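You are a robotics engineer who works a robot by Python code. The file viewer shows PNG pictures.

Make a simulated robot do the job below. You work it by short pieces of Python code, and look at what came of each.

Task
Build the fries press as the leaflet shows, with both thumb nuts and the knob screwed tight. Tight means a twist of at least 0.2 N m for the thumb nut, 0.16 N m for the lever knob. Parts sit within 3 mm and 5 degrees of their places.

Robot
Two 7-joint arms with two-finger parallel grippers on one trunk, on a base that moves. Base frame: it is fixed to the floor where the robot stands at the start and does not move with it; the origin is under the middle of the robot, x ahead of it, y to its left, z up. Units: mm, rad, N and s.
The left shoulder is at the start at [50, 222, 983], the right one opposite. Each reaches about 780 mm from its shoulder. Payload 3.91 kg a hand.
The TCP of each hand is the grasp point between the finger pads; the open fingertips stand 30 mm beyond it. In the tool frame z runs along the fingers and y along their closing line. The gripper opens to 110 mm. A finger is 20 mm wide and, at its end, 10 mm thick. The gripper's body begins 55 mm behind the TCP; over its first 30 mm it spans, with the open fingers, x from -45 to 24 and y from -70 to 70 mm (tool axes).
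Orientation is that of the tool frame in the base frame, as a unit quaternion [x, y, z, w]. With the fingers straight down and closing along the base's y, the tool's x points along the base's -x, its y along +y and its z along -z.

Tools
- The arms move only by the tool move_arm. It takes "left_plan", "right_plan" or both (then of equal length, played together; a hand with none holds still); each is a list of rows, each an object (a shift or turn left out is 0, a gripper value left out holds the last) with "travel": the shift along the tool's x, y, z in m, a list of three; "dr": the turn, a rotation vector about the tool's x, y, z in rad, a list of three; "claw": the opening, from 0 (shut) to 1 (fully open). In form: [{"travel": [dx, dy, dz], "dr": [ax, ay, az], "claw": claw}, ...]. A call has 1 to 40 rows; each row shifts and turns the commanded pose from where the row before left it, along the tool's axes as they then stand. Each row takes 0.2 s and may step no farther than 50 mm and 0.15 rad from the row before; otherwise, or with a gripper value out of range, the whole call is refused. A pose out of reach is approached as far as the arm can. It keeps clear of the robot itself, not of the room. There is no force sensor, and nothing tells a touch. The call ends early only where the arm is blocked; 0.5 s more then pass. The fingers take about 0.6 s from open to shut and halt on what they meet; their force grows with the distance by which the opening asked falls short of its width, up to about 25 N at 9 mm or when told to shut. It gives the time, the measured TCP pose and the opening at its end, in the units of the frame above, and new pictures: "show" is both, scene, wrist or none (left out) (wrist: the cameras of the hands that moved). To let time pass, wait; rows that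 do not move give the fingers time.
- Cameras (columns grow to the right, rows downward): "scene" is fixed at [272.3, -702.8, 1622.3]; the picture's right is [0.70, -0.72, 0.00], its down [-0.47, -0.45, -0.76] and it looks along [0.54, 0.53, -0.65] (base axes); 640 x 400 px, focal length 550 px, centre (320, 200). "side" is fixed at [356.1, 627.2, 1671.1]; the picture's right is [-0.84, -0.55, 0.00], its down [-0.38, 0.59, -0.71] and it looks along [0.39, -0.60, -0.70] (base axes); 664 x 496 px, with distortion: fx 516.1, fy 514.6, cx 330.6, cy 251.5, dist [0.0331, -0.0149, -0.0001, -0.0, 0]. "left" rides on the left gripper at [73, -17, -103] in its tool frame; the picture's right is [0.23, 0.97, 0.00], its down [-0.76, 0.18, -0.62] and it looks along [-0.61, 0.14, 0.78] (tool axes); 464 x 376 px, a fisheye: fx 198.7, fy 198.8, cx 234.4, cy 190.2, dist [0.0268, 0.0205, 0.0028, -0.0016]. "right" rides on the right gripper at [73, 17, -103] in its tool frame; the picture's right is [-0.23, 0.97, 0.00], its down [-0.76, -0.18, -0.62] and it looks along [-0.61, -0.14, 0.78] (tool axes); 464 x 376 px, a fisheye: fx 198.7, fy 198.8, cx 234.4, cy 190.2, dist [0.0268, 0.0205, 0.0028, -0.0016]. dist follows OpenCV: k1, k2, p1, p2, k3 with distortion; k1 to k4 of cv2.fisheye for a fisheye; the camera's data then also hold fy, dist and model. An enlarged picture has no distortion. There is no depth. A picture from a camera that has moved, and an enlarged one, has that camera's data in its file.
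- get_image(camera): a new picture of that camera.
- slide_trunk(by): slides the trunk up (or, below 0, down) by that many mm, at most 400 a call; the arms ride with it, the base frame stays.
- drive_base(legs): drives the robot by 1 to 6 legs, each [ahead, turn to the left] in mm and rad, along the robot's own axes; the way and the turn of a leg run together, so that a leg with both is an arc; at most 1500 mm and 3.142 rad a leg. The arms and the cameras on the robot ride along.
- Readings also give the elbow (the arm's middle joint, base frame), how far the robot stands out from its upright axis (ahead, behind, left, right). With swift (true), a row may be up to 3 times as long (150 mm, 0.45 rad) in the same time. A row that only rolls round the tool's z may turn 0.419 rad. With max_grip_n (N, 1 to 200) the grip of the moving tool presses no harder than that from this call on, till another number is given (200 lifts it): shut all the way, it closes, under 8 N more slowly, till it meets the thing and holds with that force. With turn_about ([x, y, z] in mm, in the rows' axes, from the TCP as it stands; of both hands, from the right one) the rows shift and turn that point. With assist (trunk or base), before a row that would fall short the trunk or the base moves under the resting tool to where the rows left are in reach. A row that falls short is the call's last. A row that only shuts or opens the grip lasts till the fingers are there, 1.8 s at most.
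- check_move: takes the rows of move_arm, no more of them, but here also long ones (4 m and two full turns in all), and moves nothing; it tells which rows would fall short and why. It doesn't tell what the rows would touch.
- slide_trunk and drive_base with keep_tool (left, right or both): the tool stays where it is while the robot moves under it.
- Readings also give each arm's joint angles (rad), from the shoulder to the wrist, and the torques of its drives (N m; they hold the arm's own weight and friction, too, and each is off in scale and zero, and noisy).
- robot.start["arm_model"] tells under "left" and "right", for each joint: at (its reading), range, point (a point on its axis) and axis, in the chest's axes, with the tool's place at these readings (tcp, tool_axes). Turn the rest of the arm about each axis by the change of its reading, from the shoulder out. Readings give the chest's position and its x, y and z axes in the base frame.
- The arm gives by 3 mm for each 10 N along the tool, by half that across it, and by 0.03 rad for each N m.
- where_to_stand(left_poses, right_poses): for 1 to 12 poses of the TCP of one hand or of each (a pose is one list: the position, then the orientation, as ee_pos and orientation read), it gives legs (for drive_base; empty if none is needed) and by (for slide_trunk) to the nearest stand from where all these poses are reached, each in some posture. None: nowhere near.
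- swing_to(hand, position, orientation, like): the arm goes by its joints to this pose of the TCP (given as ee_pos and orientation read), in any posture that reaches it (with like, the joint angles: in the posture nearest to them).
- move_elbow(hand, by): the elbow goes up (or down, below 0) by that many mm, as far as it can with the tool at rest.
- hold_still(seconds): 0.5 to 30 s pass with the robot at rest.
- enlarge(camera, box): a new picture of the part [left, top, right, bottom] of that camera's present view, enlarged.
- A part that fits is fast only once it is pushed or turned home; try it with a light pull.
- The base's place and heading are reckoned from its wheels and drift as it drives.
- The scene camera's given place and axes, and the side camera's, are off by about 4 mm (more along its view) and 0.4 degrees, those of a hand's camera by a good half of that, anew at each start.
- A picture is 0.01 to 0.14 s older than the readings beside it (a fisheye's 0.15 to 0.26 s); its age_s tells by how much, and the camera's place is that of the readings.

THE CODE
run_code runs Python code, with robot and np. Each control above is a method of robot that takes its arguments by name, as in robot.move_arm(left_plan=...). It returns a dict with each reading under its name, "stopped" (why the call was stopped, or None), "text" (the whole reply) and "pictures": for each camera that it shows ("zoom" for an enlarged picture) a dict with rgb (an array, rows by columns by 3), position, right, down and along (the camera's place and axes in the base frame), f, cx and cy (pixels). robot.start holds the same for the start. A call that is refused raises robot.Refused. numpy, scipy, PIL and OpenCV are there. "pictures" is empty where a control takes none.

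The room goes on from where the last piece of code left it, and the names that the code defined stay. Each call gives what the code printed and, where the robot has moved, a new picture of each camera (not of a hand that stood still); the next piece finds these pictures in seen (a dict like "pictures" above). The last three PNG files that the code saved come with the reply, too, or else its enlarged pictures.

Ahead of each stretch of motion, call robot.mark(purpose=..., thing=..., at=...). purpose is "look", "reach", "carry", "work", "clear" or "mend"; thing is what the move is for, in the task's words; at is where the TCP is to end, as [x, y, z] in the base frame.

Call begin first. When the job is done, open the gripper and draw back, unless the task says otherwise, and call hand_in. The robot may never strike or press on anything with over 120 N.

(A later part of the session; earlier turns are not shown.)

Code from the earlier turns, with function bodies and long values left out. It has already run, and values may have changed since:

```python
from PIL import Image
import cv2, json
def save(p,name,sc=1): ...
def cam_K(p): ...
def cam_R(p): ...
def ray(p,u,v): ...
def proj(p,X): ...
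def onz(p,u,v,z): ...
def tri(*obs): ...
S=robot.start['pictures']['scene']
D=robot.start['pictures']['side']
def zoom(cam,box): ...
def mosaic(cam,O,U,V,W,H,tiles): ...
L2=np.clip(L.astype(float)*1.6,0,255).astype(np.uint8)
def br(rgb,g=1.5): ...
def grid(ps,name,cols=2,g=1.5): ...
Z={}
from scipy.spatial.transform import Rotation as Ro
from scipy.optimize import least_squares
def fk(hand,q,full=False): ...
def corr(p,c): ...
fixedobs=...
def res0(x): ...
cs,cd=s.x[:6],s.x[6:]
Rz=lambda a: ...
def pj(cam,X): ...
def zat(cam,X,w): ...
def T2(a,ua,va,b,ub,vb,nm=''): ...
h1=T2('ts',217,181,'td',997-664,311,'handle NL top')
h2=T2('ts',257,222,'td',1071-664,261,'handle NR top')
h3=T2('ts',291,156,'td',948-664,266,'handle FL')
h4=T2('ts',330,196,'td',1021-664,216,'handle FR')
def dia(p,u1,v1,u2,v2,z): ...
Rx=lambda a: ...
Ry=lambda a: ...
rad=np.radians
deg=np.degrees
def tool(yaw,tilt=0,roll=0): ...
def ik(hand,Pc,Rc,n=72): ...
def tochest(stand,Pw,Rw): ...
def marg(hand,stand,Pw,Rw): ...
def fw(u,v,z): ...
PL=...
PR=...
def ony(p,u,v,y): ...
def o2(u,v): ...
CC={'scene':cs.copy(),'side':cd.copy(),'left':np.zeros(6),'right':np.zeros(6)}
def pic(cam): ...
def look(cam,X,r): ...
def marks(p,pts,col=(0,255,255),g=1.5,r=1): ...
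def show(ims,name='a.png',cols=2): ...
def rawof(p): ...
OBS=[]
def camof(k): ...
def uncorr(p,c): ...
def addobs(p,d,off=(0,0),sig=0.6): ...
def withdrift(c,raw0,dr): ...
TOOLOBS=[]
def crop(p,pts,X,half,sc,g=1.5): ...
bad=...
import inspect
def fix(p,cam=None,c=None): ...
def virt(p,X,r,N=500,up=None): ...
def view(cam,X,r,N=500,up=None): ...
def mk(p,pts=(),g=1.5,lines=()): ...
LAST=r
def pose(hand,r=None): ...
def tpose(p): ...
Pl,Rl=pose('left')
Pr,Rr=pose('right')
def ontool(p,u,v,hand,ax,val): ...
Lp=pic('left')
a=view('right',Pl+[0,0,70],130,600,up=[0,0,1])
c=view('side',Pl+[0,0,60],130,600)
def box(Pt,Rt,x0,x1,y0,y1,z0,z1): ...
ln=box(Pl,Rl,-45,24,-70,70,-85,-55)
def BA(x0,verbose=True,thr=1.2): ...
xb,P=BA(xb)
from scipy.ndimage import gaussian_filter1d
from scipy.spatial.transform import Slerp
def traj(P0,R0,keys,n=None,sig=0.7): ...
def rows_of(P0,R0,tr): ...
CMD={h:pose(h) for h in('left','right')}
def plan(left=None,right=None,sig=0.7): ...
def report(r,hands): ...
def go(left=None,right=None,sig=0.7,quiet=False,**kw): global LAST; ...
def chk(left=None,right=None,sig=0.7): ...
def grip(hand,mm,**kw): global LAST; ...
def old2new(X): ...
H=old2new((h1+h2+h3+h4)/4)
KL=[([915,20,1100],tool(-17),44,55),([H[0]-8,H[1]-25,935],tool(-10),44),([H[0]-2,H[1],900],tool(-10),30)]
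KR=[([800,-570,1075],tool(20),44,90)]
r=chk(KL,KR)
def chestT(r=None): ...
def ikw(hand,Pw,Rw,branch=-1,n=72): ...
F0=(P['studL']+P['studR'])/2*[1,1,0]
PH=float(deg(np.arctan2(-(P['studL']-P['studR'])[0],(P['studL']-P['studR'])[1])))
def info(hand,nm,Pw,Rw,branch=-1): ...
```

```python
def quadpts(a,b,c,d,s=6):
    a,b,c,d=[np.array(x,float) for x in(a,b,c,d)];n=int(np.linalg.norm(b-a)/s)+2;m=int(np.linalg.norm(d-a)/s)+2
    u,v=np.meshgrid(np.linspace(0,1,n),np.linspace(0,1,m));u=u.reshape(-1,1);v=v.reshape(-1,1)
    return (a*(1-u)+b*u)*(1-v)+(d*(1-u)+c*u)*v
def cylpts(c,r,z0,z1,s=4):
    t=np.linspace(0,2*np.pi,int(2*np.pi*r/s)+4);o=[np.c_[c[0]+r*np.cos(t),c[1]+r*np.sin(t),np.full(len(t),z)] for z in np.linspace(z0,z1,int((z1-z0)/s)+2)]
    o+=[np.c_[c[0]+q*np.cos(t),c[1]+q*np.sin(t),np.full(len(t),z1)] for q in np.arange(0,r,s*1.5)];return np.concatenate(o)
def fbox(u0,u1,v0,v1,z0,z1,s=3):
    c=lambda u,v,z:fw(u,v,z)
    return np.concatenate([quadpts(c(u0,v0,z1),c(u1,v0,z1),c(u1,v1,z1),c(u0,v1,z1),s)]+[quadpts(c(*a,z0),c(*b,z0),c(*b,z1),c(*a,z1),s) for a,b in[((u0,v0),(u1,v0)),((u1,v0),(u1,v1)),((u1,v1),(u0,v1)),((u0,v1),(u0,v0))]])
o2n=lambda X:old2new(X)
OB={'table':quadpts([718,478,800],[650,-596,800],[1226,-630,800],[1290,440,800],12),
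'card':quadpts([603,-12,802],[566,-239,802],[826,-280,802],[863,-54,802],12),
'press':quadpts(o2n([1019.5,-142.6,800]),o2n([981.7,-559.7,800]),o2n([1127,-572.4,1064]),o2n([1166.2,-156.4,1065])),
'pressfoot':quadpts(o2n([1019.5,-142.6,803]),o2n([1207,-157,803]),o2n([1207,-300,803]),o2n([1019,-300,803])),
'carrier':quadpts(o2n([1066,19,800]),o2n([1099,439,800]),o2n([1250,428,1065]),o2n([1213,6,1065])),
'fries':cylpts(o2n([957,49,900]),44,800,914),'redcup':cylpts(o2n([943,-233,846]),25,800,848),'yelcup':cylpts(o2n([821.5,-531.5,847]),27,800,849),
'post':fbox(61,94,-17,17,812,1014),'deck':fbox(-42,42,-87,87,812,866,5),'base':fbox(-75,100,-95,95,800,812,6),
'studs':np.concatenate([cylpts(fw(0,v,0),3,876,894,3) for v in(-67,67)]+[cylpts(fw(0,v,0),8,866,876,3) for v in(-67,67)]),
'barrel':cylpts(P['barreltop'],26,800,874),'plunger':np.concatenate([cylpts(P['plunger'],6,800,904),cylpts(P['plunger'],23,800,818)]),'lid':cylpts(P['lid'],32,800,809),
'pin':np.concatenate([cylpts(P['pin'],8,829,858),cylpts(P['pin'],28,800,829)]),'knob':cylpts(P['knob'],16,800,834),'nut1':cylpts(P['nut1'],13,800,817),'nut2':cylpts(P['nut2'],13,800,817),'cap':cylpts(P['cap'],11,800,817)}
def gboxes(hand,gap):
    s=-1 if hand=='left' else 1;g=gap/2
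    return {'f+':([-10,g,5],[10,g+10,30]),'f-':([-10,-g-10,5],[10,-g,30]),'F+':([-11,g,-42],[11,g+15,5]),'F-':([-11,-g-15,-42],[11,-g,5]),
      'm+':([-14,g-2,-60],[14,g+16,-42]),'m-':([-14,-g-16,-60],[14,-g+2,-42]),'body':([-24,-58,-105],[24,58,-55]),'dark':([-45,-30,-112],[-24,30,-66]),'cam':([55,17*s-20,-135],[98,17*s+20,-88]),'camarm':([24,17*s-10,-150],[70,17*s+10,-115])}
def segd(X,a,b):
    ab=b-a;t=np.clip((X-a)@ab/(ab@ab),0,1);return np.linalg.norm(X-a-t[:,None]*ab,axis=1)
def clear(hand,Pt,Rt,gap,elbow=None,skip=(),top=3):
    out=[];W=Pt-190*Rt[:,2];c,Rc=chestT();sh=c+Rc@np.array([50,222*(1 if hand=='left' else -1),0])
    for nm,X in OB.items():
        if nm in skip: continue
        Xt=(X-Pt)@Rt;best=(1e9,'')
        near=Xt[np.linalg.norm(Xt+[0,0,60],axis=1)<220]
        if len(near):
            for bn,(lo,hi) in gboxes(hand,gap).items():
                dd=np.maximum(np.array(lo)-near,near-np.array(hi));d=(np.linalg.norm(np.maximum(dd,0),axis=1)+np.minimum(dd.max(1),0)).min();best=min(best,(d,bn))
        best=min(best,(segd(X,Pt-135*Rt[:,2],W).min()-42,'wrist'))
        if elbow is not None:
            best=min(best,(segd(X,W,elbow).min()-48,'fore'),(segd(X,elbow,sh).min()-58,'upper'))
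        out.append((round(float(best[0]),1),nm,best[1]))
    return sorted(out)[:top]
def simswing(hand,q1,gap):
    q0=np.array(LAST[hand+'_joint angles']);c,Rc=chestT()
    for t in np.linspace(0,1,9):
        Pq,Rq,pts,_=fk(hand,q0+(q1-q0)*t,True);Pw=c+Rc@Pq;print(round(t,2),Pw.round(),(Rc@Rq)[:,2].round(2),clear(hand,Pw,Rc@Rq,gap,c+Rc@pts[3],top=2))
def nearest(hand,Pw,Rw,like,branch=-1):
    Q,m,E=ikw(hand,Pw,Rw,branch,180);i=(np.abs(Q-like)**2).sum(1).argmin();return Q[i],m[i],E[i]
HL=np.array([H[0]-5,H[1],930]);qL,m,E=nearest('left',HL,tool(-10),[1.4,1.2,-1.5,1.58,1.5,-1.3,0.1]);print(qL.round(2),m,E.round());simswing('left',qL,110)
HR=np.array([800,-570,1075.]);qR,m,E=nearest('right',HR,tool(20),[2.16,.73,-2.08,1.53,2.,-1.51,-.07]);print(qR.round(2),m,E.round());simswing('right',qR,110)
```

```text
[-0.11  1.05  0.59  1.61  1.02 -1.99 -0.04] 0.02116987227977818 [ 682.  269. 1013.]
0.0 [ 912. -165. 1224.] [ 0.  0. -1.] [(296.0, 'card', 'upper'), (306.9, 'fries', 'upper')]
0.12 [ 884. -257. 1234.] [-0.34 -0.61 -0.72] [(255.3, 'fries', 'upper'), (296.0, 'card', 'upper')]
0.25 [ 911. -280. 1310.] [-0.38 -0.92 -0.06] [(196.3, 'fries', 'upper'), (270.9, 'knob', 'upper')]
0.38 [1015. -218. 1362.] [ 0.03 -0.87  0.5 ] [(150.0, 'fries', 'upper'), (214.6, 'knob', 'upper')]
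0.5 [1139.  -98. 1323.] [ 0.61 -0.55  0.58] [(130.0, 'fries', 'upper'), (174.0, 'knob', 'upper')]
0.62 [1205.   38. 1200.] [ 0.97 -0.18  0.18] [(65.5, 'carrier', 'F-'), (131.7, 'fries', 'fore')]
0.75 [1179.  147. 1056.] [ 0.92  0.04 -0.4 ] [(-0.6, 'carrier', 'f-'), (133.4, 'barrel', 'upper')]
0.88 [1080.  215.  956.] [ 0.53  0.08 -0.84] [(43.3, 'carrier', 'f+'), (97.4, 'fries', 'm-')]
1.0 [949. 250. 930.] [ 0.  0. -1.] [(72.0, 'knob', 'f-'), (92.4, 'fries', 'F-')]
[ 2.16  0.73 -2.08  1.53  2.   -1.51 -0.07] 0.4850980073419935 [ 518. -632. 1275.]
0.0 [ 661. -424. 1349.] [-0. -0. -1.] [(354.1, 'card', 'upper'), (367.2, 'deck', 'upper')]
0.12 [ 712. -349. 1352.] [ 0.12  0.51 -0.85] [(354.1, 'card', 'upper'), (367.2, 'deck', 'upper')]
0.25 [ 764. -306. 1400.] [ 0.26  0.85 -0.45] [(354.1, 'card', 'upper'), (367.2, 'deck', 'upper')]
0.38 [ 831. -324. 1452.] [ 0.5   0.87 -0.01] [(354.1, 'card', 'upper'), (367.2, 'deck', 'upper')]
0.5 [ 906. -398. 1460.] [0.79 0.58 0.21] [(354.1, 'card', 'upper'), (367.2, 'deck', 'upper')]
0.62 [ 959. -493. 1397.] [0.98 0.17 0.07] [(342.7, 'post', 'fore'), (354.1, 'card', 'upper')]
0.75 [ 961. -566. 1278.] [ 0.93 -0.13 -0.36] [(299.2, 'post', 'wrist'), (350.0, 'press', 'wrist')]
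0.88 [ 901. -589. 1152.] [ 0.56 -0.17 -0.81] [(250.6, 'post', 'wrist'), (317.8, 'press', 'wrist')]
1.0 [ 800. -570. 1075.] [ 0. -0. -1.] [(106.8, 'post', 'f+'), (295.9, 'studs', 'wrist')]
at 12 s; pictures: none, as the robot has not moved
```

```python
def fam(hand,Pw,Rw,n=24,branch=-1):
    c,Rc=chestT();Q,m,E=ik(hand,Rc.T@(np.array(Pw,float)-c),Rc.T@Rw,n);E=E@Rc.T+c
    for q,mm,e in zip(Q,m,E):
        if q[5]*branch>0: print('  ',q.round(2),'m%.2f'%mm,e.round())
print('tray');fam('left',[H[0],H[1],835],tool(-10),36)
print('high');fam('left',[900,80,1080],tool(-15),24)
```

```text
tray
   [ 1.98  0.52  2.37  1.5  -2.25 -0.69 -1.31] m0.19 [ 859.   82. 1239.]
   [ 1.88  0.44  2.29  1.5  -2.05 -0.79 -1.41] m0.28 [ 867.   56. 1221.]
   [ 1.78  0.37  2.2   1.5  -1.88 -0.9  -1.47] m0.37 [ 873.   34. 1198.]
   [ 1.68  0.3   2.1   1.5  -1.73 -1.02 -1.5 ] m0.46 [ 876.   15. 1173.]
   [ 1.57  0.25  2.    1.5  -1.6  -1.14 -1.52] m0.56 [ 875.   -1. 1144.]
   [ 1.46  0.21  1.9   1.5  -1.48 -1.26 -1.51] m0.61 [ 872.  -12. 1114.]
   [ 1.34  0.17  1.79  1.5  -1.36 -1.38 -1.49] m0.58 [ 865.  -18. 1083.]
   [ 1.23  0.15  1.68  1.5  -1.23 -1.5  -1.46] m0.51 [ 856.  -20. 1053.]
   [ 1.11  0.15  1.57  1.5  -1.11 -1.61 -1.41] m0.40 [ 844.  -17. 1023.]
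   [ 0.99  0.16  1.46  1.5  -0.98 -1.71 -1.35] m0.29 [829.  -8. 995.]
   [ 0.87  0.18  1.34  1.5  -0.84 -1.81 -1.28] m0.20 [813.   4. 970.]
   [ 0.76  0.21  1.24  1.5  -0.69 -1.89 -1.19] m0.12 [796.  21. 949.]
   [ 0.65  0.25  1.13  1.5  -0.52 -1.96 -1.08] m0.05 [778.  41. 932.]
   [ 0.15  0.61  0.68  1.5   0.39 -2.   -0.43] m0.01 [696. 174. 922.]
   [ 0.06  0.71  0.61  1.5   0.56 -1.94 -0.32] m0.06 [684. 201. 935.]
   [-0.02  0.81  0.54  1.5   0.72 -1.87 -0.21] m0.13 [676. 226. 954.]
   [-0.11  0.91  0.47  1.5   0.87 -1.79 -0.13] m0.22 [670. 248. 976.]
   [-0.2   1.01  0.42  1.5   1.01 -1.69 -0.05] m0.32 [ 667.  268. 1002.]
   [-0.29  1.12  0.37  1.5   1.14 -1.58  0.  ] m0.43 [ 668.  283. 1030.]
   [-0.4   1.23  0.33  1.5   1.26 -1.47  0.05] m0.54 [ 671.  294. 1060.]
   [-0.53  1.34  0.34  1.5   1.39 -1.35  0.08] m0.62 [ 678.  301. 1091.]
   [-0.8   1.45  0.47  1.5   1.51 -1.23  0.09] m0.35 [ 687.  302. 1122.]
   [ 2.16  0.7   2.53  1.5  -2.77 -0.55 -0.97] m0.04 [ 834.  136. 1261.]
   [ 2.07  0.61  2.45  1.5  -2.49 -0.61 -1.17] m0.11 [ 847.  108. 1253.]
   [ 1.03  1.62 -1.49  1.5   1.63 -1.11  0.09] m0.90 [ 699.  299. 1151.]
   [-0.15  1.7  -0.45  1.5   1.77 -0.99  0.07] m0.87 [ 714.  291. 1179.]
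   [-0.39  1.81 -0.33  1.5   1.92 -0.88  0.03] m0.76 [ 730.  278. 1204.]
   [-0.53  1.92 -0.34  1.5   2.09 -0.77 -0.04] m0.62 [ 747.  261. 1226.]
   [-0.63  2.03 -0.37  1.5   2.3  -0.67 -0.14] m0.52 [ 765.  241. 1243.]
   [-0.72  2.14 -0.42  1.5   2.55 -0.59 -0.3 ] m0.31 [ 783.  217. 1255.]
   [-0.81  2.24 -0.48  1.5   2.85 -0.54 -0.5 ] m0.01 [ 801.  192. 1263.]
   [-0.98  2.44 -0.61  1.5  -2.77 -0.55 -0.97] m0.09 [ 834.  136. 1261.]
   [-1.07  2.53 -0.69  1.5  -2.49 -0.61 -1.17] m0.03 [ 847.  108. 1253.]
high
   [ 2.77 -0.1   2.4   2.02 -2.74 -0.94 -0.79] m0.12 [ 686.  -36. 1425.]
   [ 2.6  -0.25  2.23  2.02 -2.48 -1.06 -1.02] m0.16 [ 704.  -89. 1398.]
   [ 2.41 -0.36  2.03  2.02 -2.27 -1.21 -1.2 ] m0.04 [ 726. -132. 1359.]
   [ 2.35  1.51 -1.96  2.02  1.79 -1.9   0.67] m0.11 [ 723.  287. 1174.]
   [-0.79  1.63  1.18  2.02  1.79 -1.9   0.67] m0.11 [ 723.  287. 1174.]
   [ 0.09  1.82  0.16  2.02  1.91 -1.68  0.61] m0.33 [ 702.  286. 1232.]
   [ 0.13  2.04 -0.03  2.02  2.04 -1.47  0.52] m0.50 [ 684.  270. 1289.]
   [ 0.1   2.26 -0.14  2.02  2.2  -1.28  0.4 ] m0.31 [ 670.  239. 1341.]
   [ 0.04  2.47 -0.25  2.02  2.39 -1.11  0.24] m0.09 [ 661.  196. 1384.]
at 12 s; pictures: none, as the robot has not moved
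```

```python
def sil(hand,Pt,Rt,E,cam='scene'):
    p=fix(S if cam=='scene' else D,cam);im=br(p['rgb']).copy();ov=im.copy();c,Rc=chestT();sh=c+Rc@np.array([50,222*(1 if hand=='left' else -1),0]);W=Pt-190*Rt[:,2]
    for a,b,r_ in[(sh,E,55),(E,W,45),(W,Pt-70*Rt[:,2],52),(Pt-70*Rt[:,2],Pt+30*Rt[:,2],25)]:
        for t in np.linspace(0,1,15):
            X=a+(b-a)*t;u,v=proj(p,X)[0];cv2.circle(ov,(int(u),int(v)),int(p['f']*r_/((X-p['position'])@p['along'])),(0,0,255),-1)
    return cv2.addWeighted(im,.5,ov,.5,0)
ims=[]
for Pt,yaw in [([900,-520,960],-35),([640,-640,960],-23),([560,-600,880],-23)]:
    Pt=np.array(Pt,float);Q,m,E=ikw('right',Pt,tool(yaw),1)
    ok=(Q[:,2]<0.3);Q,m,E=Q[ok],m[ok],E[ok]
    for i in (E[:,2].argmax(),E[:,2].argmin()):
        print(Pt,Q[i].round(2),E[i].round());ims.append(sil('right',Pt,tool(yaw),E[i])[100:,200:])
show(ims,cols=2)
KL=[([915,20,1120],tool(70),44,55),([H[0]-8,H[1]-25,960],tool(165),44),([H[0],H[1],900],tool(170),30)]
r=chk(KL+[([H[0],H[1],835],tool(170),30),([H[0],H[1],900],tool(170),44)])
```

```text
[ 900. -520.  960.] [ 2.04  0.19 -2.56  1.15 -0.69  1.09 -2.44] [ 638. -531. 1270.]
[ 900. -520.  960.] [ 1.13  0.24 -0.69  1.15 -2.34  2.   -2.39] [ 633. -543. 1043.]
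[ 640. -640.  960.] [ 2.39  1.32 -2.51  2.01 -1.46  1.38 -2.55] [ 358. -674. 1204.]
[ 640. -640.  960.] [ 0.46  1.12 -0.23  2.01 -1.84  1.97 -2.6 ] [ 373. -659. 1043.]
[ 560. -600.  880.] [-0.43  1.21  0.28  2.29 -1.94  1.65 -2.56] [ 274. -632. 1053.]
[ 560. -600.  880.] [-0.26  0.9   0.28  2.29 -2.11  1.94 -2.71] [ 288. -592.  974.]
33 rows: every row is in reach
at 12 s; pictures: scene, side, a.png
```

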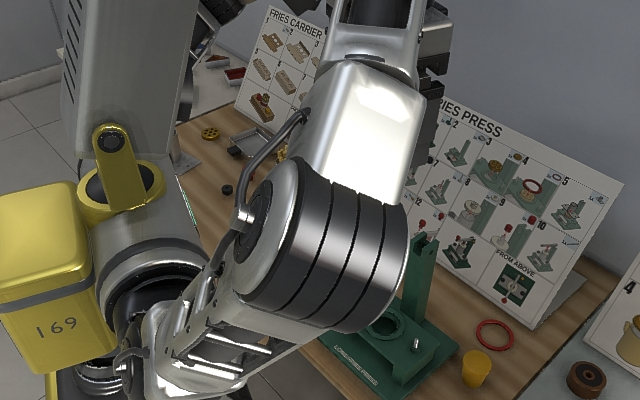

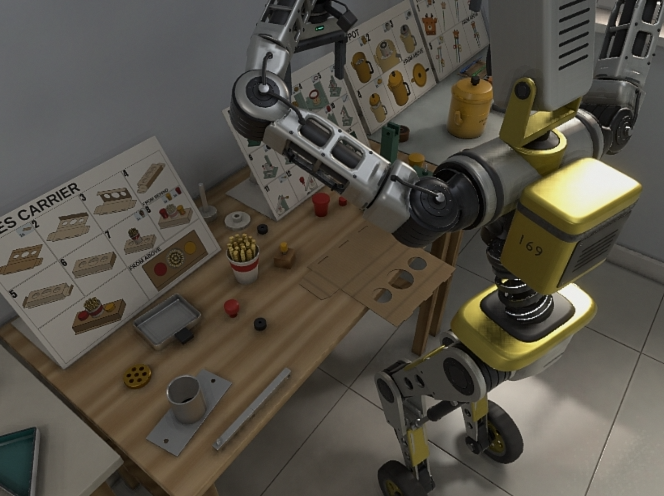

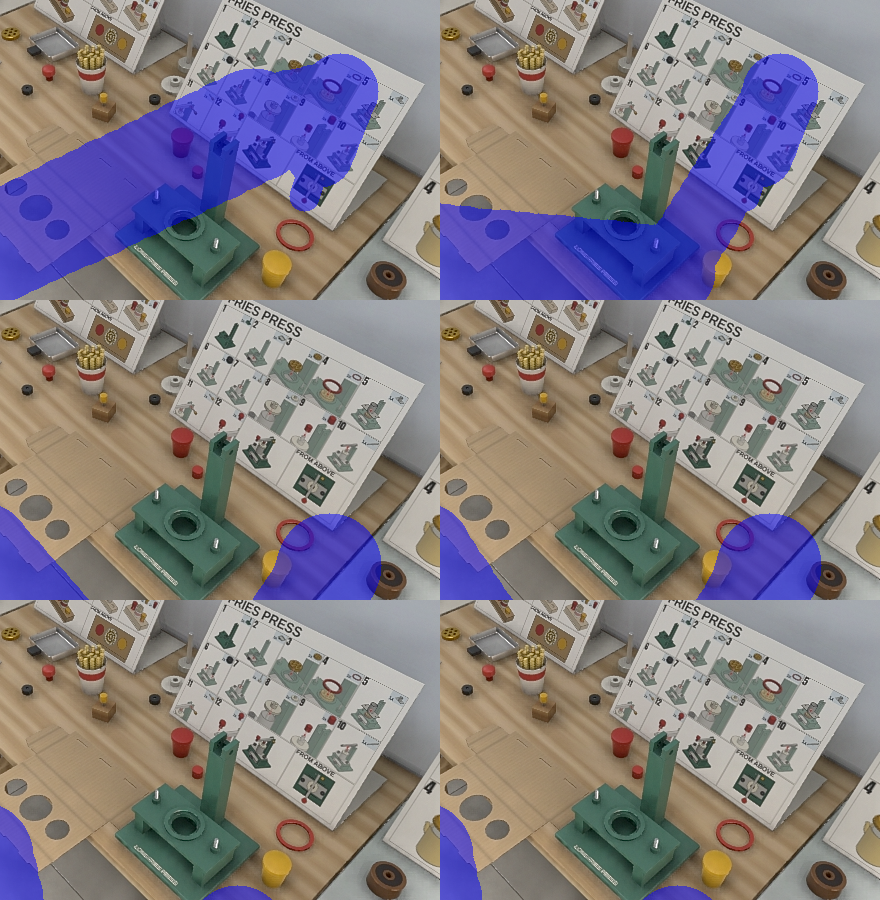

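```python
KR=[([630,-615,945],tool(-25),44,88)]
r=chk(KL,KR)
if 'every row' in r['text']:
    robot.mark(purpose='reach',thing='tray',at=[float(H[0]),float(H[1]),835])
    go(KL,KR)
    a=view('left',[H[0]+25,H[1]-4,815],75,600);b=view('side',[H[0]+15,H[1],850],110,600)
    show([mk(a,[P['hNL'],P['hNR'],H]),mk(b)]);Z['t1']=a
```

```text
29 rows: every row is in reach
left at [954.2 248.7 899.6] err [-0.2 -1.4 -0.4] rot err [ 0.1  -0.12  0.02] gap 54.4 
  q [2.072, 1.719, -2.197, 1.571, -1.644, 1.44, 0.101] elbow [672.0, 304.3, 1131.1] tq [5.29, -6.56, 4.94, 0.37, 0.01, -0.22, 0.07]
right at [ 631.  -615.1  944.5] err [ 1.  -0.1 -0.5] rot err [0.25 0.06 0.29] gap 88.2 
  q [2.056, 1.405, -2.162, 2.11, -1.559, 1.435, -2.426] elbow [348.7, -673.3, 1170.6] tq [7.26, -2.27, 4.46, 0.22, 0.07, 0.15, 0.05]
t 18.1 stopped None chest [445.5, -159.5, 1151.8]
at 18 s; pictures: scene, right, left, side, a.png
```

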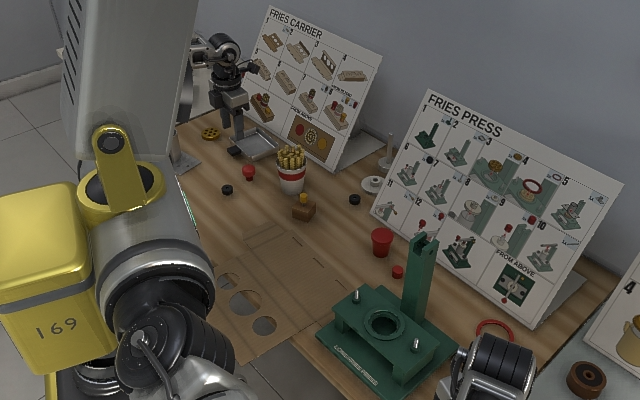

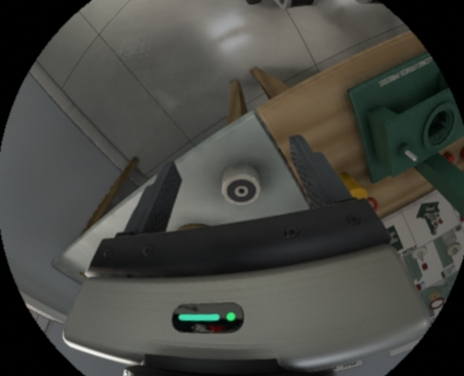

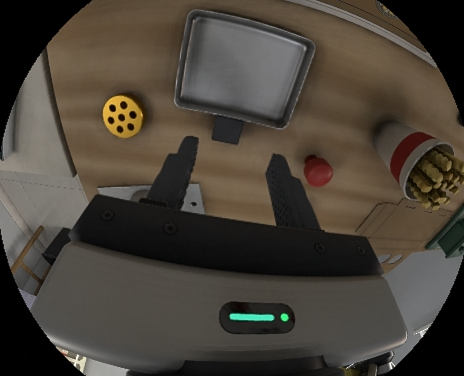

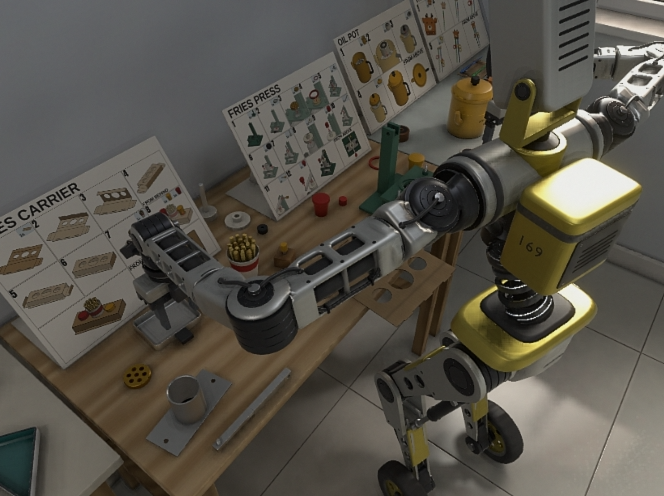

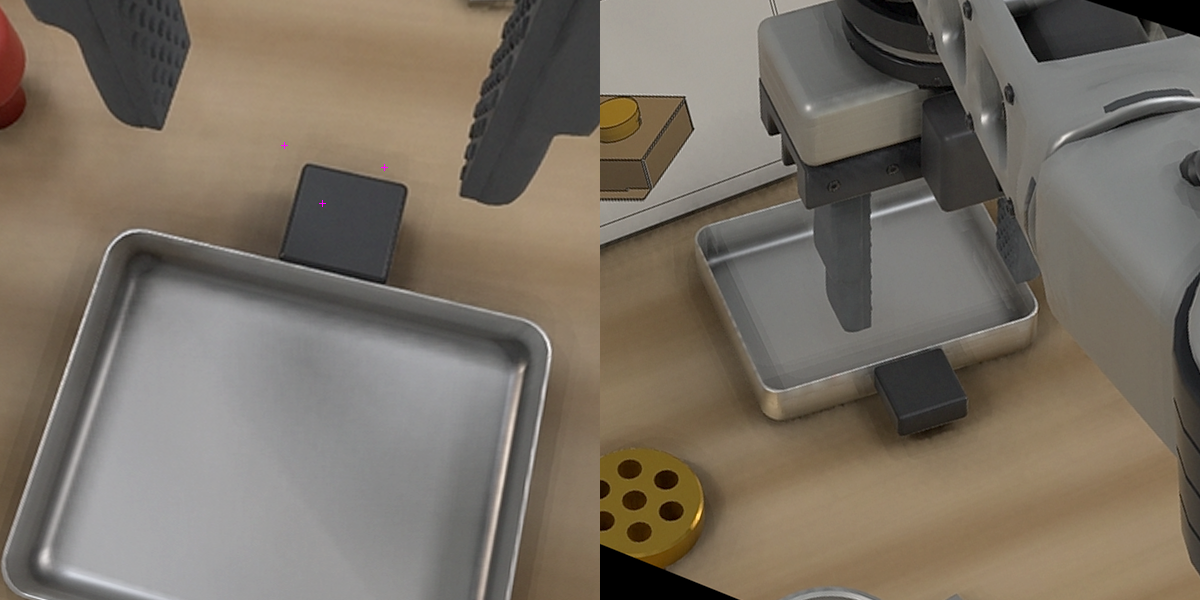

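```python
def tp(hand,X):
    Pt,Rt=pose(hand);return Pt+np.array(X,float)@Rt.T
def fing(hand):
    g=LAST[hand+'_finger_gap']/2
    return [tp(hand,[[-10,s*g,0],[-10,s*g,30],[10,s*g,30],[10,s*g,0],[10,s*(g+10),0],[10,s*(g+10),30],[-10,s*(g+10),30],[-10,s*g,30],[10,s*g,30],[10,s*(g+10),30]]) for s in(1,-1)]
Z['f1']=view('left',tp('left',[0,0,15]),50,600);Z['f2']=view('side',tp('left',[0,0,10]),55,600);Z['f3']=view('scene',tp('left',[0,0,10]),55,600)
Z['f4']=view('left',P['die'],45,600)
show([mk(Z[k],[P['die'],P['hNL'],P['hNR']],lines=fing('left'),g=2) for k in['f1','f2','f3','f4']])
```

```text
at 18 s; pictures: a.png
```

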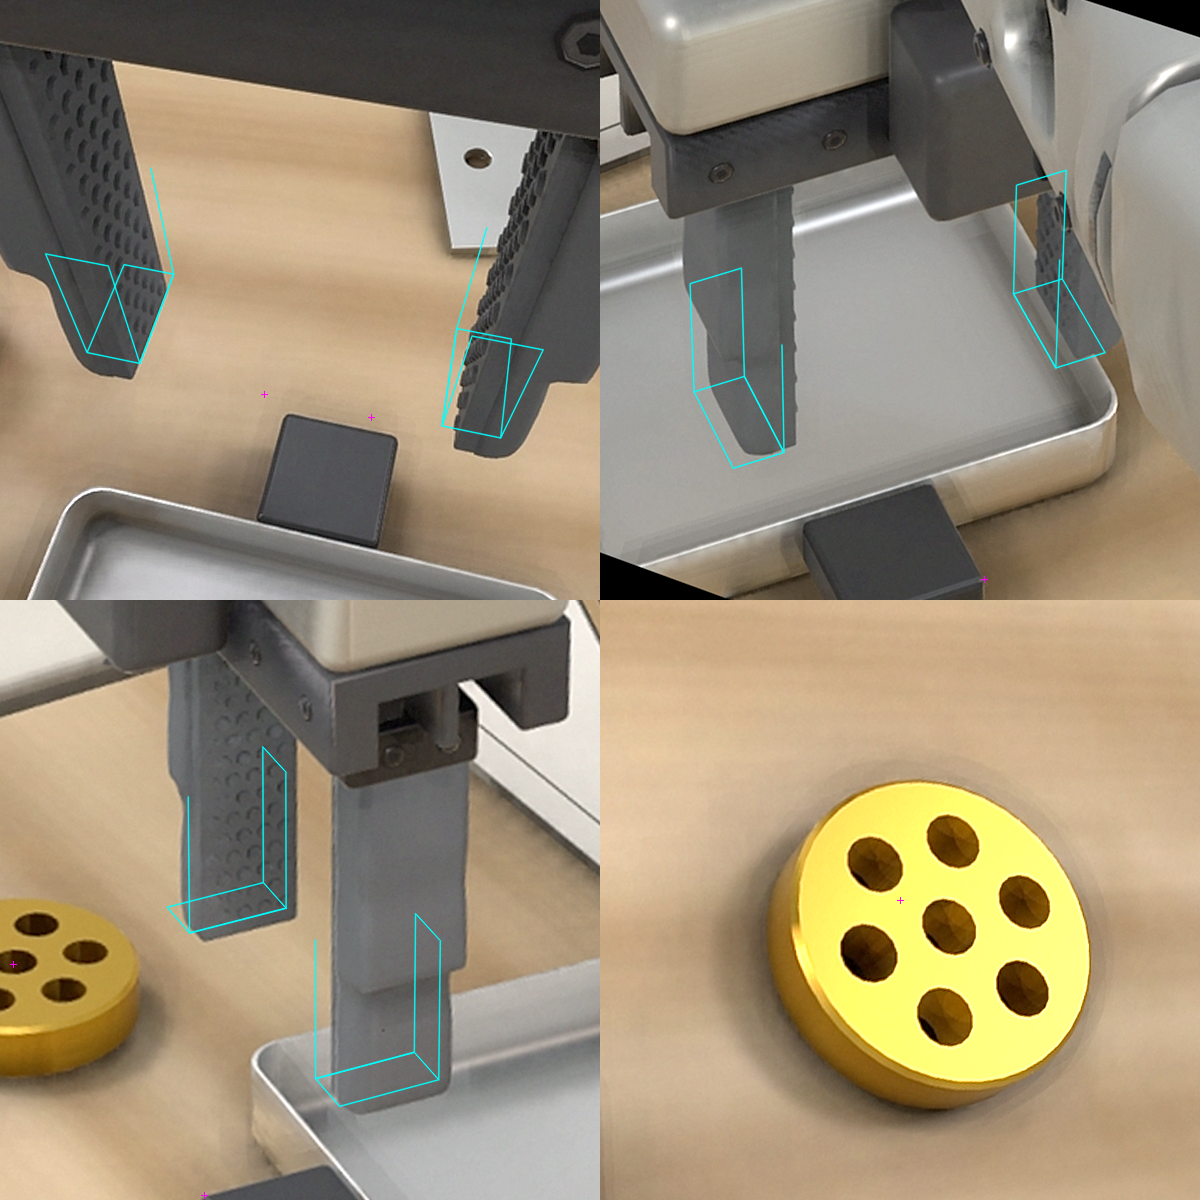

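```python
def toolobs(p,X,u,v,s): TOOLOBS.append((p['cam'],p['raw'],np.array(X),u,v,s))
g=LAST['left_finger_gap']/2+.5
print(proj(Z['f1'],tp('left',[[9.75,g,28.6],[9.75,-g,28.6]])))
toolobs(Z['f1'],tp('left',[9.75,g,28.6]),133,378,.4);toolobs(Z['f1'],tp('left',[9.75,-g,28.6]),455,449,.4)
X=tp('left',[0,0,28]);toolobs(Z['f3'],X,*(proj(Z['f3'],X)[0]+[12,9.5]),.5);toolobs(Z['f2'],X,*(proj(Z['f2'],X)[0]+[14,-6]),.5)
addobs(Z['f1'],{'hNR':(287,414),'hNL':(398,435),'plH2':(478,158),'plB':(451,247)},sig=.7)
addobs(Z['f4'],{'die':(349,326)},sig=.5);addobs(Z['f3'],{'die':(13,962-600)},sig=.4)
xb,P=BA(xb)
for k in ['studL','studR','hNL','hNR','die','nut1','nut2','cap','pin','lid','plunger']: print(k,P[k].round(1),end='; ')
show([mk(fix(Z[k]),[P['die'],P['hNL'],P['hNR'],P['plH2']],lines=fing('left'),g=2)[::2,::2] for k in['f1','f2','f3','f4']])
t=fix(Z['t1']);cor=[onz(t,u,v,P['hNL'][2]) for u,v in[(304,163),(409,184),(385,282),(278,259)]];print(np.round(cor,1),np.mean(cor,0))
rim=[onz(t,u,v,819.5) for u,v in[(160,233),(510,315),(96,275),(8,530),(550,365),(516,595)]];print(np.round(rim,1),deg(np.arctan2(*(rim[1]-rim[0])[:2])))
```

```text
[[135.85138324 357.35484854]
 [445.92065404 421.14135895]]
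[[ 1.4799 -2.0331  4.1131  0.0024 -0.0069 -0.002 ]
 [-1.4209 -0.7961  2.3664 -0.0004 -0.0015 -0.0022]
 [-0.4121  3.9804  2.7398  0.0022  0.0076 -0.0031]
 [ 0.9799  1.2807 -0.5903 -0.001   0.0057 -0.003 ]] [ 2.1458 -1.7755 -0.0001]
rms 4.19 [('plB', 'scene', 13.9), ('plB', 'side', 16.9), ('pin', 'scene', 1.3), ('deckNR', 'scene', 1.6), ('legLbot', 'scene', 1.7), ('legLbot', 'side', 1.7), ('die', 'left', 1.3), ('plB', 'left', 19.9), ('deckNR', 'right', 1.2), ('plB', 'left', 28.9)]
studL [ 770.  -319.8  893.1]; studR [ 761.1 -453.9  892.6]; hNL [944.4 269.6 818.7]; hNR [939.6 243.4 817.9]; die [966.8 369.5 810.5]; nut1 [845.8 145.6 815.3]; nut2 [1028.8  -92.3  815.5]; cap [ 920.5 -300.2  815.7]; pin [918.  -38.3 856.7]; lid [1107.   -87.9  820.1]; plunger [1187.   -62.4  903. ]; [[939.6 243.  818.7]
 [943.7 270.2 818.7]
 [970.2 265.3 818.7]
 [966.  238.4 818.7]] [954.88816245 254.2479769  818.69796768]
[[ 961.4  208.3  819.5]
 [ 976.8  295.7  819.5]
 [ 973.5  193.8  819.5]
 [1035.2  182.3  819.5]
 [ 988.4  305.2  819.5]
 [1040.5  297.2  819.5]] 9.956585260922429
at 18 s; pictures: a.png
```

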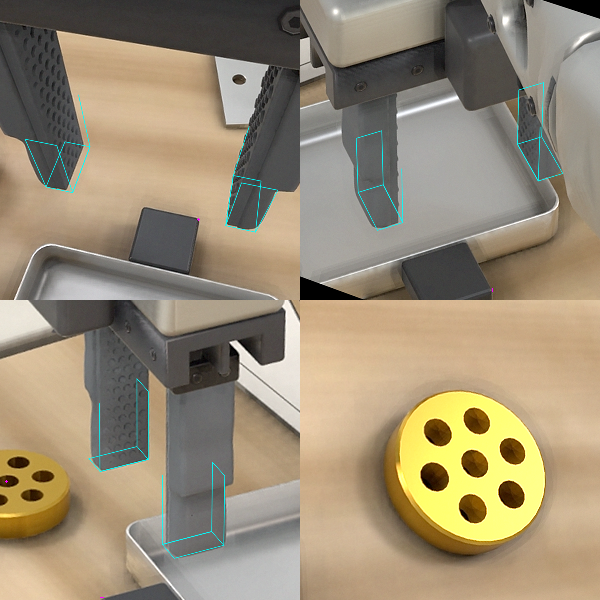

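```python
for i,o in enumerate(OBS):
    if o[0]=='plB' and o[3]==451: OBS[i]=('plC',)+o[1:]
xb,P=BA(xb)
for k in ['studL','studR','hNL','hNR','die','nut1','nut2','cap','pin','lid','plunger']: print(k,P[k].round(1),end='; ')
t=fix(Z['t1']);H=np.mean([onz(t,u,v,P['hNL'][2]) for u,v in[(304,163),(409,184),(385,282),(278,259)]],0);print('\nH',H)
def setframe():
    global F0,PH
    F0=(P['studL']+P['studR'])/2*[1,1,0];PH=float(deg(np.arctan2(-(P['studL']-P['studR'])[0],(P['studL']-P['studR'])[1])));print(F0,PH)
def loc(X): return ((np.array(X)-F0)@Rz(rad(PH))).round(1)
setframe()
for k in ['deckFL','deckNL','deckFR','deckNR','fLtFo','fLtBo','fRtFo','fRtBo','seat','legLbot']: print(k,loc(P[k]),end='; ')
def rebuild():
    OB.update({'press':quadpts(o2n([1019.5,-142.6,800]),o2n([981.7,-559.7,800]),o2n([1127,-572.4,1064]),o2n([1166.2,-156.4,1065])),
'carrier':quadpts(o2n([1066,19,800]),o2n([1099,439,800]),o2n([1250,428,1065]),o2n([1213,6,1065])),
'fries':cylpts(o2n([957,49,900]),44,800,914),'redcup':cylpts(o2n([943,-233,846]),25,800,848),'yelcup':cylpts(o2n([821.5,-531.5,847]),27,800,849),
'post':fbox(61,94,-17,17,812,1014),'deck':fbox(-42,42,-87,87,812,866,5),'base':fbox(-75,100,-95,95,800,812,6),
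'studs':np.concatenate([cylpts(fw(0,v,0),3,876,894,3) for v in(-67,67)]+[cylpts(fw(0,v,0),8,866,876,3) for v in(-67,67)]),
'barrel':cylpts(P['barreltop'],26,800,874),'plunger':np.concatenate([cylpts(P['plunger'],6,800,904),cylpts(P['plunger'],23,800,818)]),'lid':cylpts(P['lid'],32,800,809),
'pin':np.concatenate([cylpts(P['pin'],8,829,858),cylpts(P['pin'],28,800,829)]),'knob':cylpts(P['knob'],16,800,834),'nut1':cylpts(P['nut1'],13,800,817),'nut2':cylpts(P['nut2'],13,800,817),'cap':cylpts(P['cap'],11,800,817)})
rebuild()
def gboxes(hand,gap):
    s=-1 if hand=='left' else 1;g=gap/2
    return {'f+':([-10,g,5],[10,g+10,30]),'f-':([-10,-g-10,5],[10,-g,30]),'F+':([-11,g,-42],[11,g+17,5]),'F-':([-11,-g-17,-42],[11,-g,5]),
      'm+':([-14,g-2,-60],[14,g+17,-42]),'m-':([-14,-g-17,-60],[14,-g+2,-42]),'body':([-24,-58,-105],[24,58,-53]),'dark':([-45,-22,-100],[-24,22,-55]),'cam':([55,17*s-20,-135],[98,17*s+20,-88]),'camarm':([24,17*s-10,-150],[70,17*s+10,-115])}
def pathclear(hand,keys,gap,skip=(),start=None,sig=0.7):
    best={}
    for i,(Pk,Rk,c) in enumerate(traj(*(start or CMD[hand]),keys,sig=sig)):
        for d,nm,part in clear(hand,Pk,Rk,c if c is not None else gap,None,skip,top=4):
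            if nm not in best or d<best[nm][0]: best[nm]=(d,part,i)
    print('clear:',sorted([(v,k) for k,v in best.items()])[:5])
TG=H+Rz(rad(-10))@[-1,0,0];TG[2]=835
Kdown=[([TG[0],TG[1],862],tool(170),25),(TG,None,14)]
Kcar=[(TG+[-3,0,45],tool(170),25),([860,185,935],tool(171),44),([730,-60,935],tool(174),44),(fw(-150,120,915),tool(180+PH),44),(fw(-160,0,880),tool(180+PH),30)]
pathclear('left',Kdown+Kcar,30);r=chk(Kdown+Kcar)
```

```text
[[ 1.9223 -1.1661  4.9522  0.002  -0.0059 -0.002 ]
 [-0.8587 -0.7933  2.5987 -0.0008 -0.0005 -0.0022]
 [-0.5611  4.151   3.4515  0.0044  0.0076 -0.0021]
 [ 1.0774  0.8896 -0.8237 -0.0003  0.0052 -0.0024]] [ 2.0468 -1.3352 -0.0011]
rms 0.57 [('pin', 'scene', 1.3), ('deckNR', 'scene', 1.6), ('legLbot', 'scene', 1.7), ('legLbot', 'side', 1.7), ('die', 'left', 1.2), ('deckNR', 'right', 1.2), ('pin', 'left', 1.2)]
studL [ 769.2 -319.4  893.7]; studR [ 760.2 -453.4  893.2]; hNL [944.2 269.5 818.8]; hNR [939.4 243.4 818. ]; die [966.7 369.3 810.4]; nut1 [845.5 145.6 815.6]; nut2 [1028.   -92.3  815.7]; cap [ 919.6 -300.   816.1]; pin [917.4 -38.3 857. ]; lid [1106.2  -88.   820.2]; plunger [1186.3  -62.6  903. ]; 
H [954.99290608 254.3288775  818.75176362]
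[ 764.7191137  -386.41223528    0.        ] -3.8574129688952445
deckFL [ 41.9  85.3 866.4]; deckNL [-41.9  86.4 865.2]; deckFR [ 42.  -86.5 864.7]; deckNR [-41.2 -87.2 864.5]; fLtFo [  61.2   16.5 1013.1]; fLtBo [  93.6   16.3 1013.3]; fRtFo [  61.5  -17.6 1012.1]; fRtBo [  94.   -17.  1011.8]; seat [ -0.4  -0.7 869.8]; legLbot [-38.6  60.1 810.5]; clear: [((16.3, 'f+', 3), 'table'), ((53.0, 'f+', 7), 'knob'), ((74.9, 'f-', 21), 'card'), ((80.3, 'f+', 7), 'nut1'), ((84.1, 'f+', 25), 'base')]
26 rows: left hand would fall short: row 13, 14, 15, 16, 17, 18, 19, 20, 21, 22, 23 (row 13: joint 4 at its end (1 is at the shoulder); short by 20.0 mm and 0.0 rad; another posture of the arm reaches the last pose; with assist the robot looks for a place from which the rows are in reach)
at 18 s; pictures: scene, side
```

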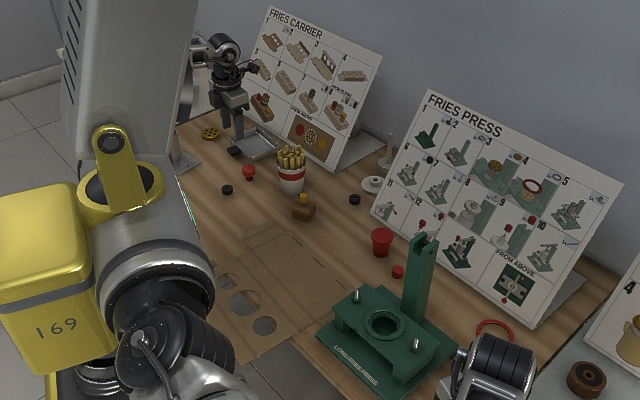

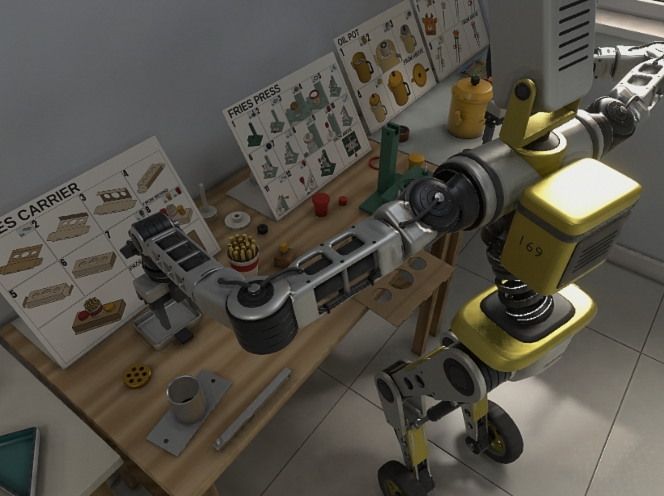

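```python
HELD={'left':{},'right':{}}
_gb=gboxes
def gboxes(hand,gap): return {**_gb(hand,gap),**HELD[hand]}
def okay(left=None,right=None,sig=0.7):
    r=chk(left,right,sig);return 'every row' in r['text']
Kcar=[(TG+[-3,0,50],tool(170),25),([885,185,975],tool(171),44),([850,-30,975],tool(173),44),([740,-200,965],tool(175),44),(fw(-150,60,935),tool(180+PH),44),(fw(-160,0,885),tool(180+PH),30)]
HELD['left']={'tray':([13,-56,15],[104,56,35])}
pathclear('left',Kcar,26,skip=('table',),start=(TG,tool(170)))
if okay(Kdown+Kcar):
    robot.mark(purpose='reach',thing='tray',at=TG.tolist())
    go(Kdown);grip('left',0)
    a=view('left',tp('left',[20,0,20]),70,600);show([mk(a,g=2)])
```

```text
clear: [((10.7, 'tray', 21), 'deck'), ((17.9, 'tray', 18), 'studs'), ((24.2, 'tray', 6), 'fries'), ((26.1, 'tray', 0), 'carrier'), ((38.0, 'tray', 23), 'base')]
27 rows: every row is in reach
left at [954.4 254.1 834.1] err [ 0.4 -0.4 -0.9] rot err [ 0.22 -0.13 -0.1 ] gap 54.4 
  q [1.88, 1.627, -2.302, 1.482, -1.553, 1.148, 0.079] elbow [695.9, 298.9, 1139.3] tq [6.43, -3.81, 4.54, 0.26, 0.01, -0.24, 0.13]
t 19.8 stopped None chest [444.6, -157.2, 1155.3]
left gap 27.3 pos [954.4, 254.0, 834.0] None
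at 21 s; pictures: scene, left, side, a.png
```

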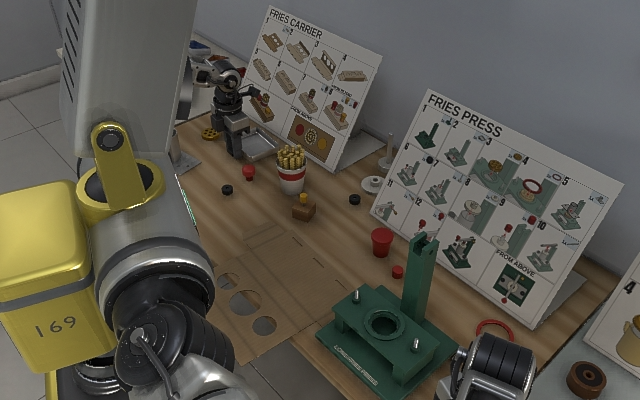

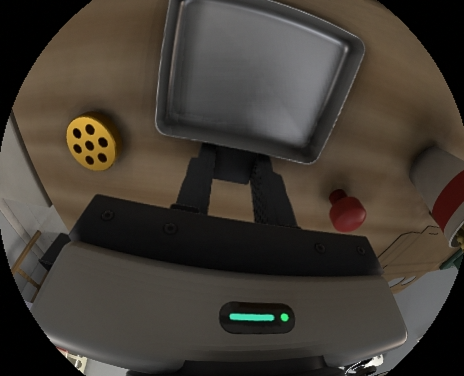

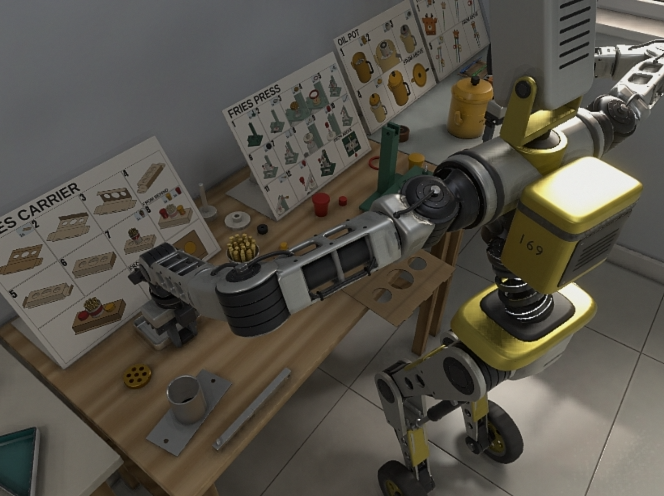

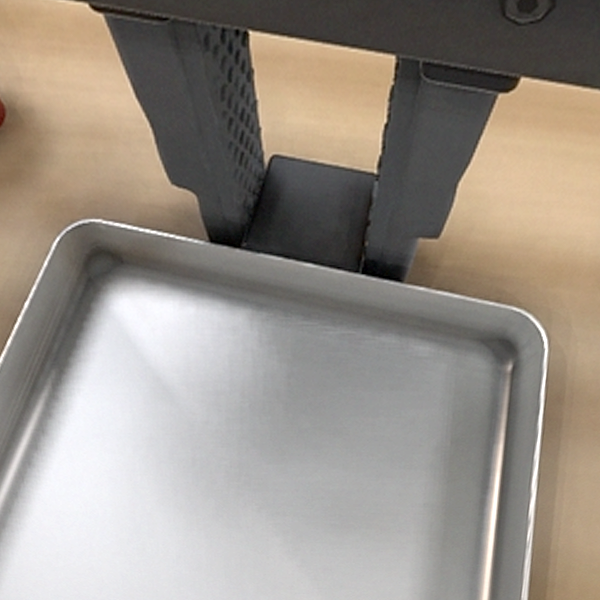

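```python
Z['tg']=a
Kcar=[(TG+[-3,0,50],tool(170),25),([885,185,978],tool(171),44),([850,-30,978],tool(173),44),([738,-200,972],tool(175),44),(fw(-156,62,945),tool(180+PH),44),(fw(-162,0,880),tool(180+PH),30)]
pathclear('left',Kcar,26,skip=('table',))
robot.mark(purpose='carry',thing='tray',at=fw(-59,0,847).tolist())
go(Kcar)
a=view('left',fw(-70,0,860),100,600);b=view('scene',fw(-70,0,850),120,600);c=view('right',fw(-60,0,850),120,600,up=[0,0,1])
def frect(u0,u1,v0,v1,z): return [fw(u0,v0,z),fw(u1,v0,z),fw(u1,v1,z),fw(u0,v1,z),fw(u0,v0,z)]
def circ(c,r,R=np.eye(3)): return [np.array(c)+R@[r*np.cos(t),r*np.sin(t),0] for t in np.linspace(0,2*np.pi,60)]
ln=[frect(-42,42,-86.5,86.5,865.5),frect(-75,100,-95,95,812),circ(fw(0,0,870),33),tp('left',[[14,-55,15],[104,-55,15],[104,55,15],[14,55,15],[14,-55,15]])]
show([mk(x,lines=ln,g=2) for x in(a,b,c)],cols=3);Z['ta'],Z['tb'],Z['tc']=a,b,c
```

```text
clear: [((14.2, 'tray', 21), 'deck'), ((26.2, 'tray', 0), 'carrier'), ((27.6, 'tray', 6), 'fries'), ((28.5, 'tray', 17), 'studs'), ((33.0, 'tray', 23), 'base')]
left at [ 602.2 -374.2  877.1] err [-0.9  1.3 -2.9] rot err [ 0.1  -0.35 -0.16] gap 27.3 
  q [1.609, -0.304, -1.892, 1.721, -1.585, 1.241, 2.351] elbow [790.2, -181.5, 1162.9] tq [10.49, 0.13, 4.7, 0.45, -0.02, -0.17, 0.13]
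t 25.9 stopped None chest [446.4, -158.8, 1158.3]
at 26 s; pictures: scene, left, side, a.png
```

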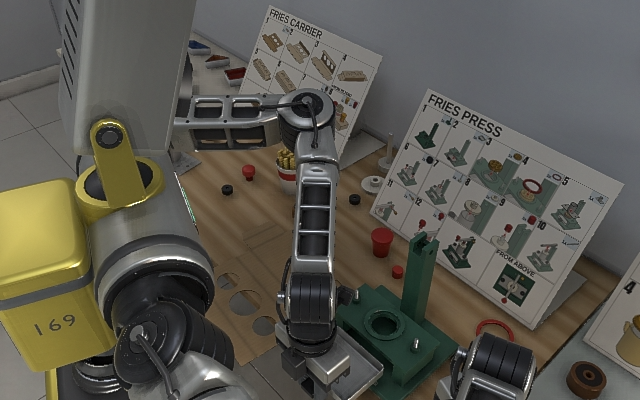

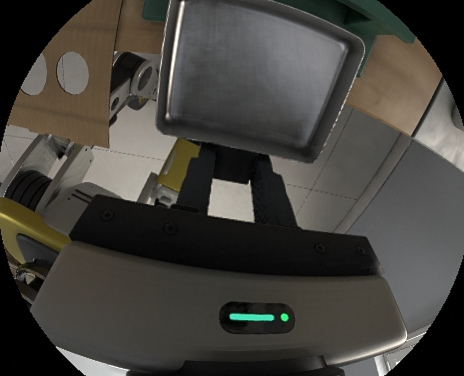

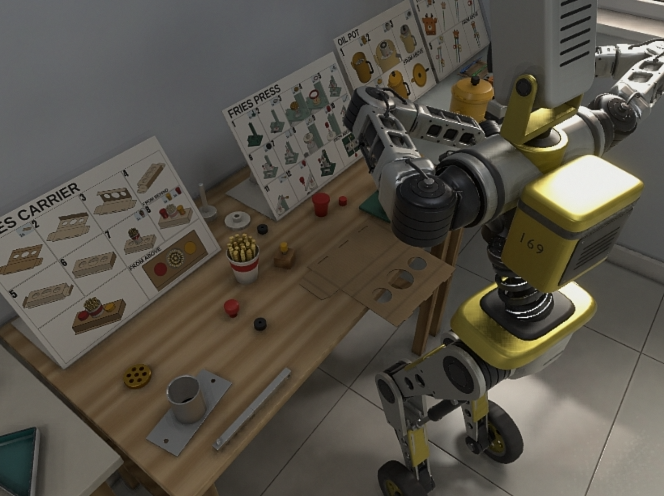

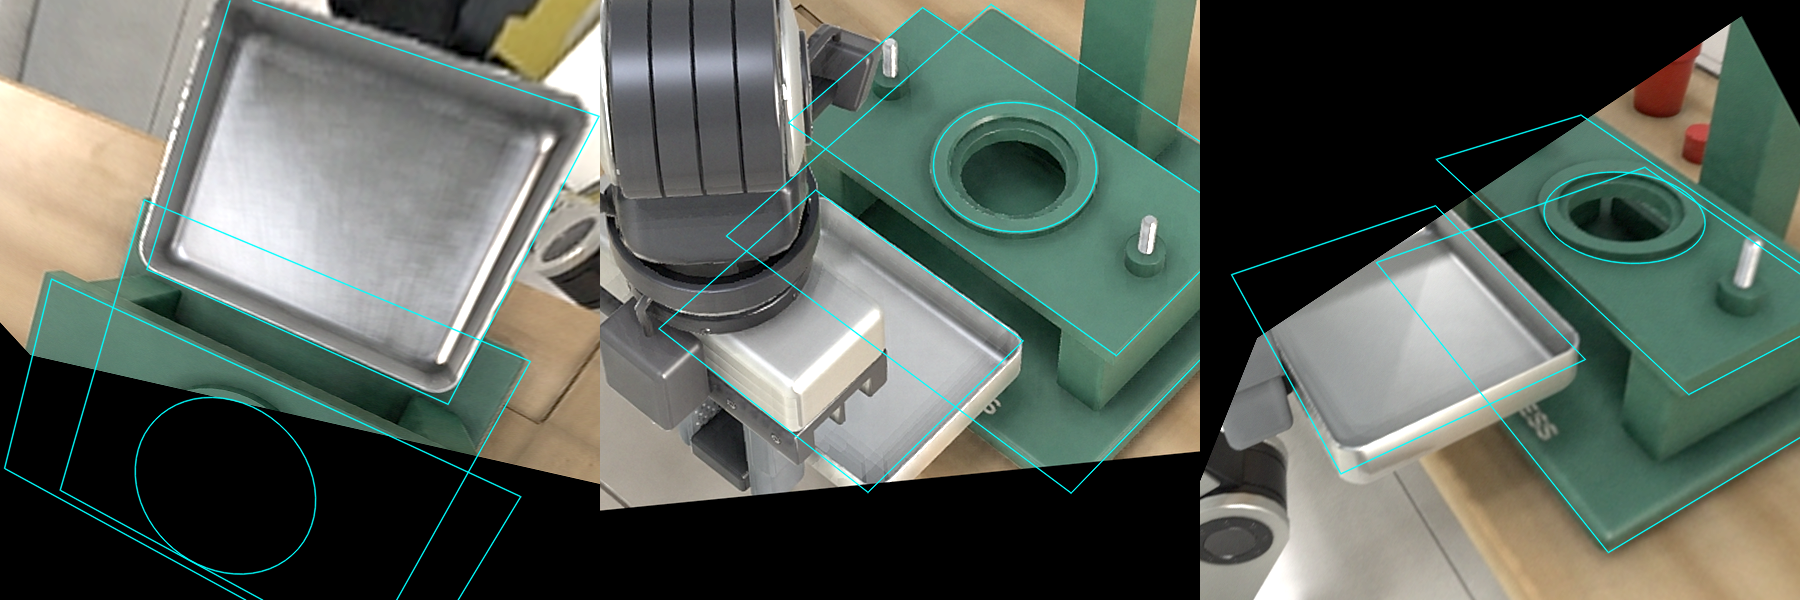

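```python
zr=pose('left')[0][2]-15
for nm,uv,z in [('rimR1',(143,228),zr),('rimR2',(190,50),zr),('rimL1',(467,373),zr),('rimL2',(578,150),zr),('rimF1',(165,270),zr),('rimF2',(420,388),zr),('legR',(180,311),812),('legL',(397,424),812),('deckNR',(47,271),865.5)]:
    print(nm,loc(onz(Z['ta'],*uv,z)))
for nm,uv,z in [('rimR1',(1012-600,354),zr),('rimR2',(900-600,452),zr),('rimF1',(830-600,200),zr),('rimF2',(1005-600,326),zr),('legR',(1057-600,381),812),('legL',(864-600,208),812)]:
    print('scene',nm,loc(onz(Z['tb'],*uv,z)))
g=Z['tg']
for uv in [(115,222),(505,305),(45,262),(2,350),(547,370),(530,595)]: print((onz(g,*uv,819.3)-[954.4,254,834])@tool(170))
print(loc(pose('left')[0]))
```

```text
rimR1 [-71.9 -59.9 862.1]
rimR2 [-130.3  -61.6  862.1]
rimL1 [-70.1  57.1 862.1]
rimL2 [-139.4   55.7  862.1]
rimF1 [-61.2 -47.6 862.1]
rimF2 [-59.6  46.6 862.1]
legR [-30.5 -59.7 812. ]
legL [-24.   57.8 812. ]
deckNR [-44.  -88.8 865.5]
scene rimR1 [-66.4 -54.8 862.1]
scene rimR2 [-128.1  -51.4  862.1]
scene rimF1 [-58.2  48.3 862.1]
scene rimF2 [-58.2 -44.3 862.1]
scene legR [-38.1 -57.7 812. ]
scene legL [-25.   60.6 812. ]
[12.96195272 47.03150213 14.7       ]
[ 12.6295184  -45.00124756  14.7       ]
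[26.71995691 59.08522293 14.7       ]
[48.7298264  59.64497436 14.7       ]
[ 25.37542468 -55.21533324  14.7       ]
[ 69.00832049 -55.79356654  14.7       ]
[-163.     1.3  877.1]
at 26 s; pictures: none, as the robot has not moved
```

```python
Image.fromarray(cv2.resize(L2[940:1280,1340:1680],None,fx=3,fy=3,interpolation=cv2.INTER_CUBIC)).save('a.png')
Image.fromarray(cv2.resize(L2[920:1280,810:1170],None,fx=2.5,fy=2.5,interpolation=cv2.INTER_CUBIC)).save('b.png')
```

```text
at 26 s; pictures: a.png, b.png
```

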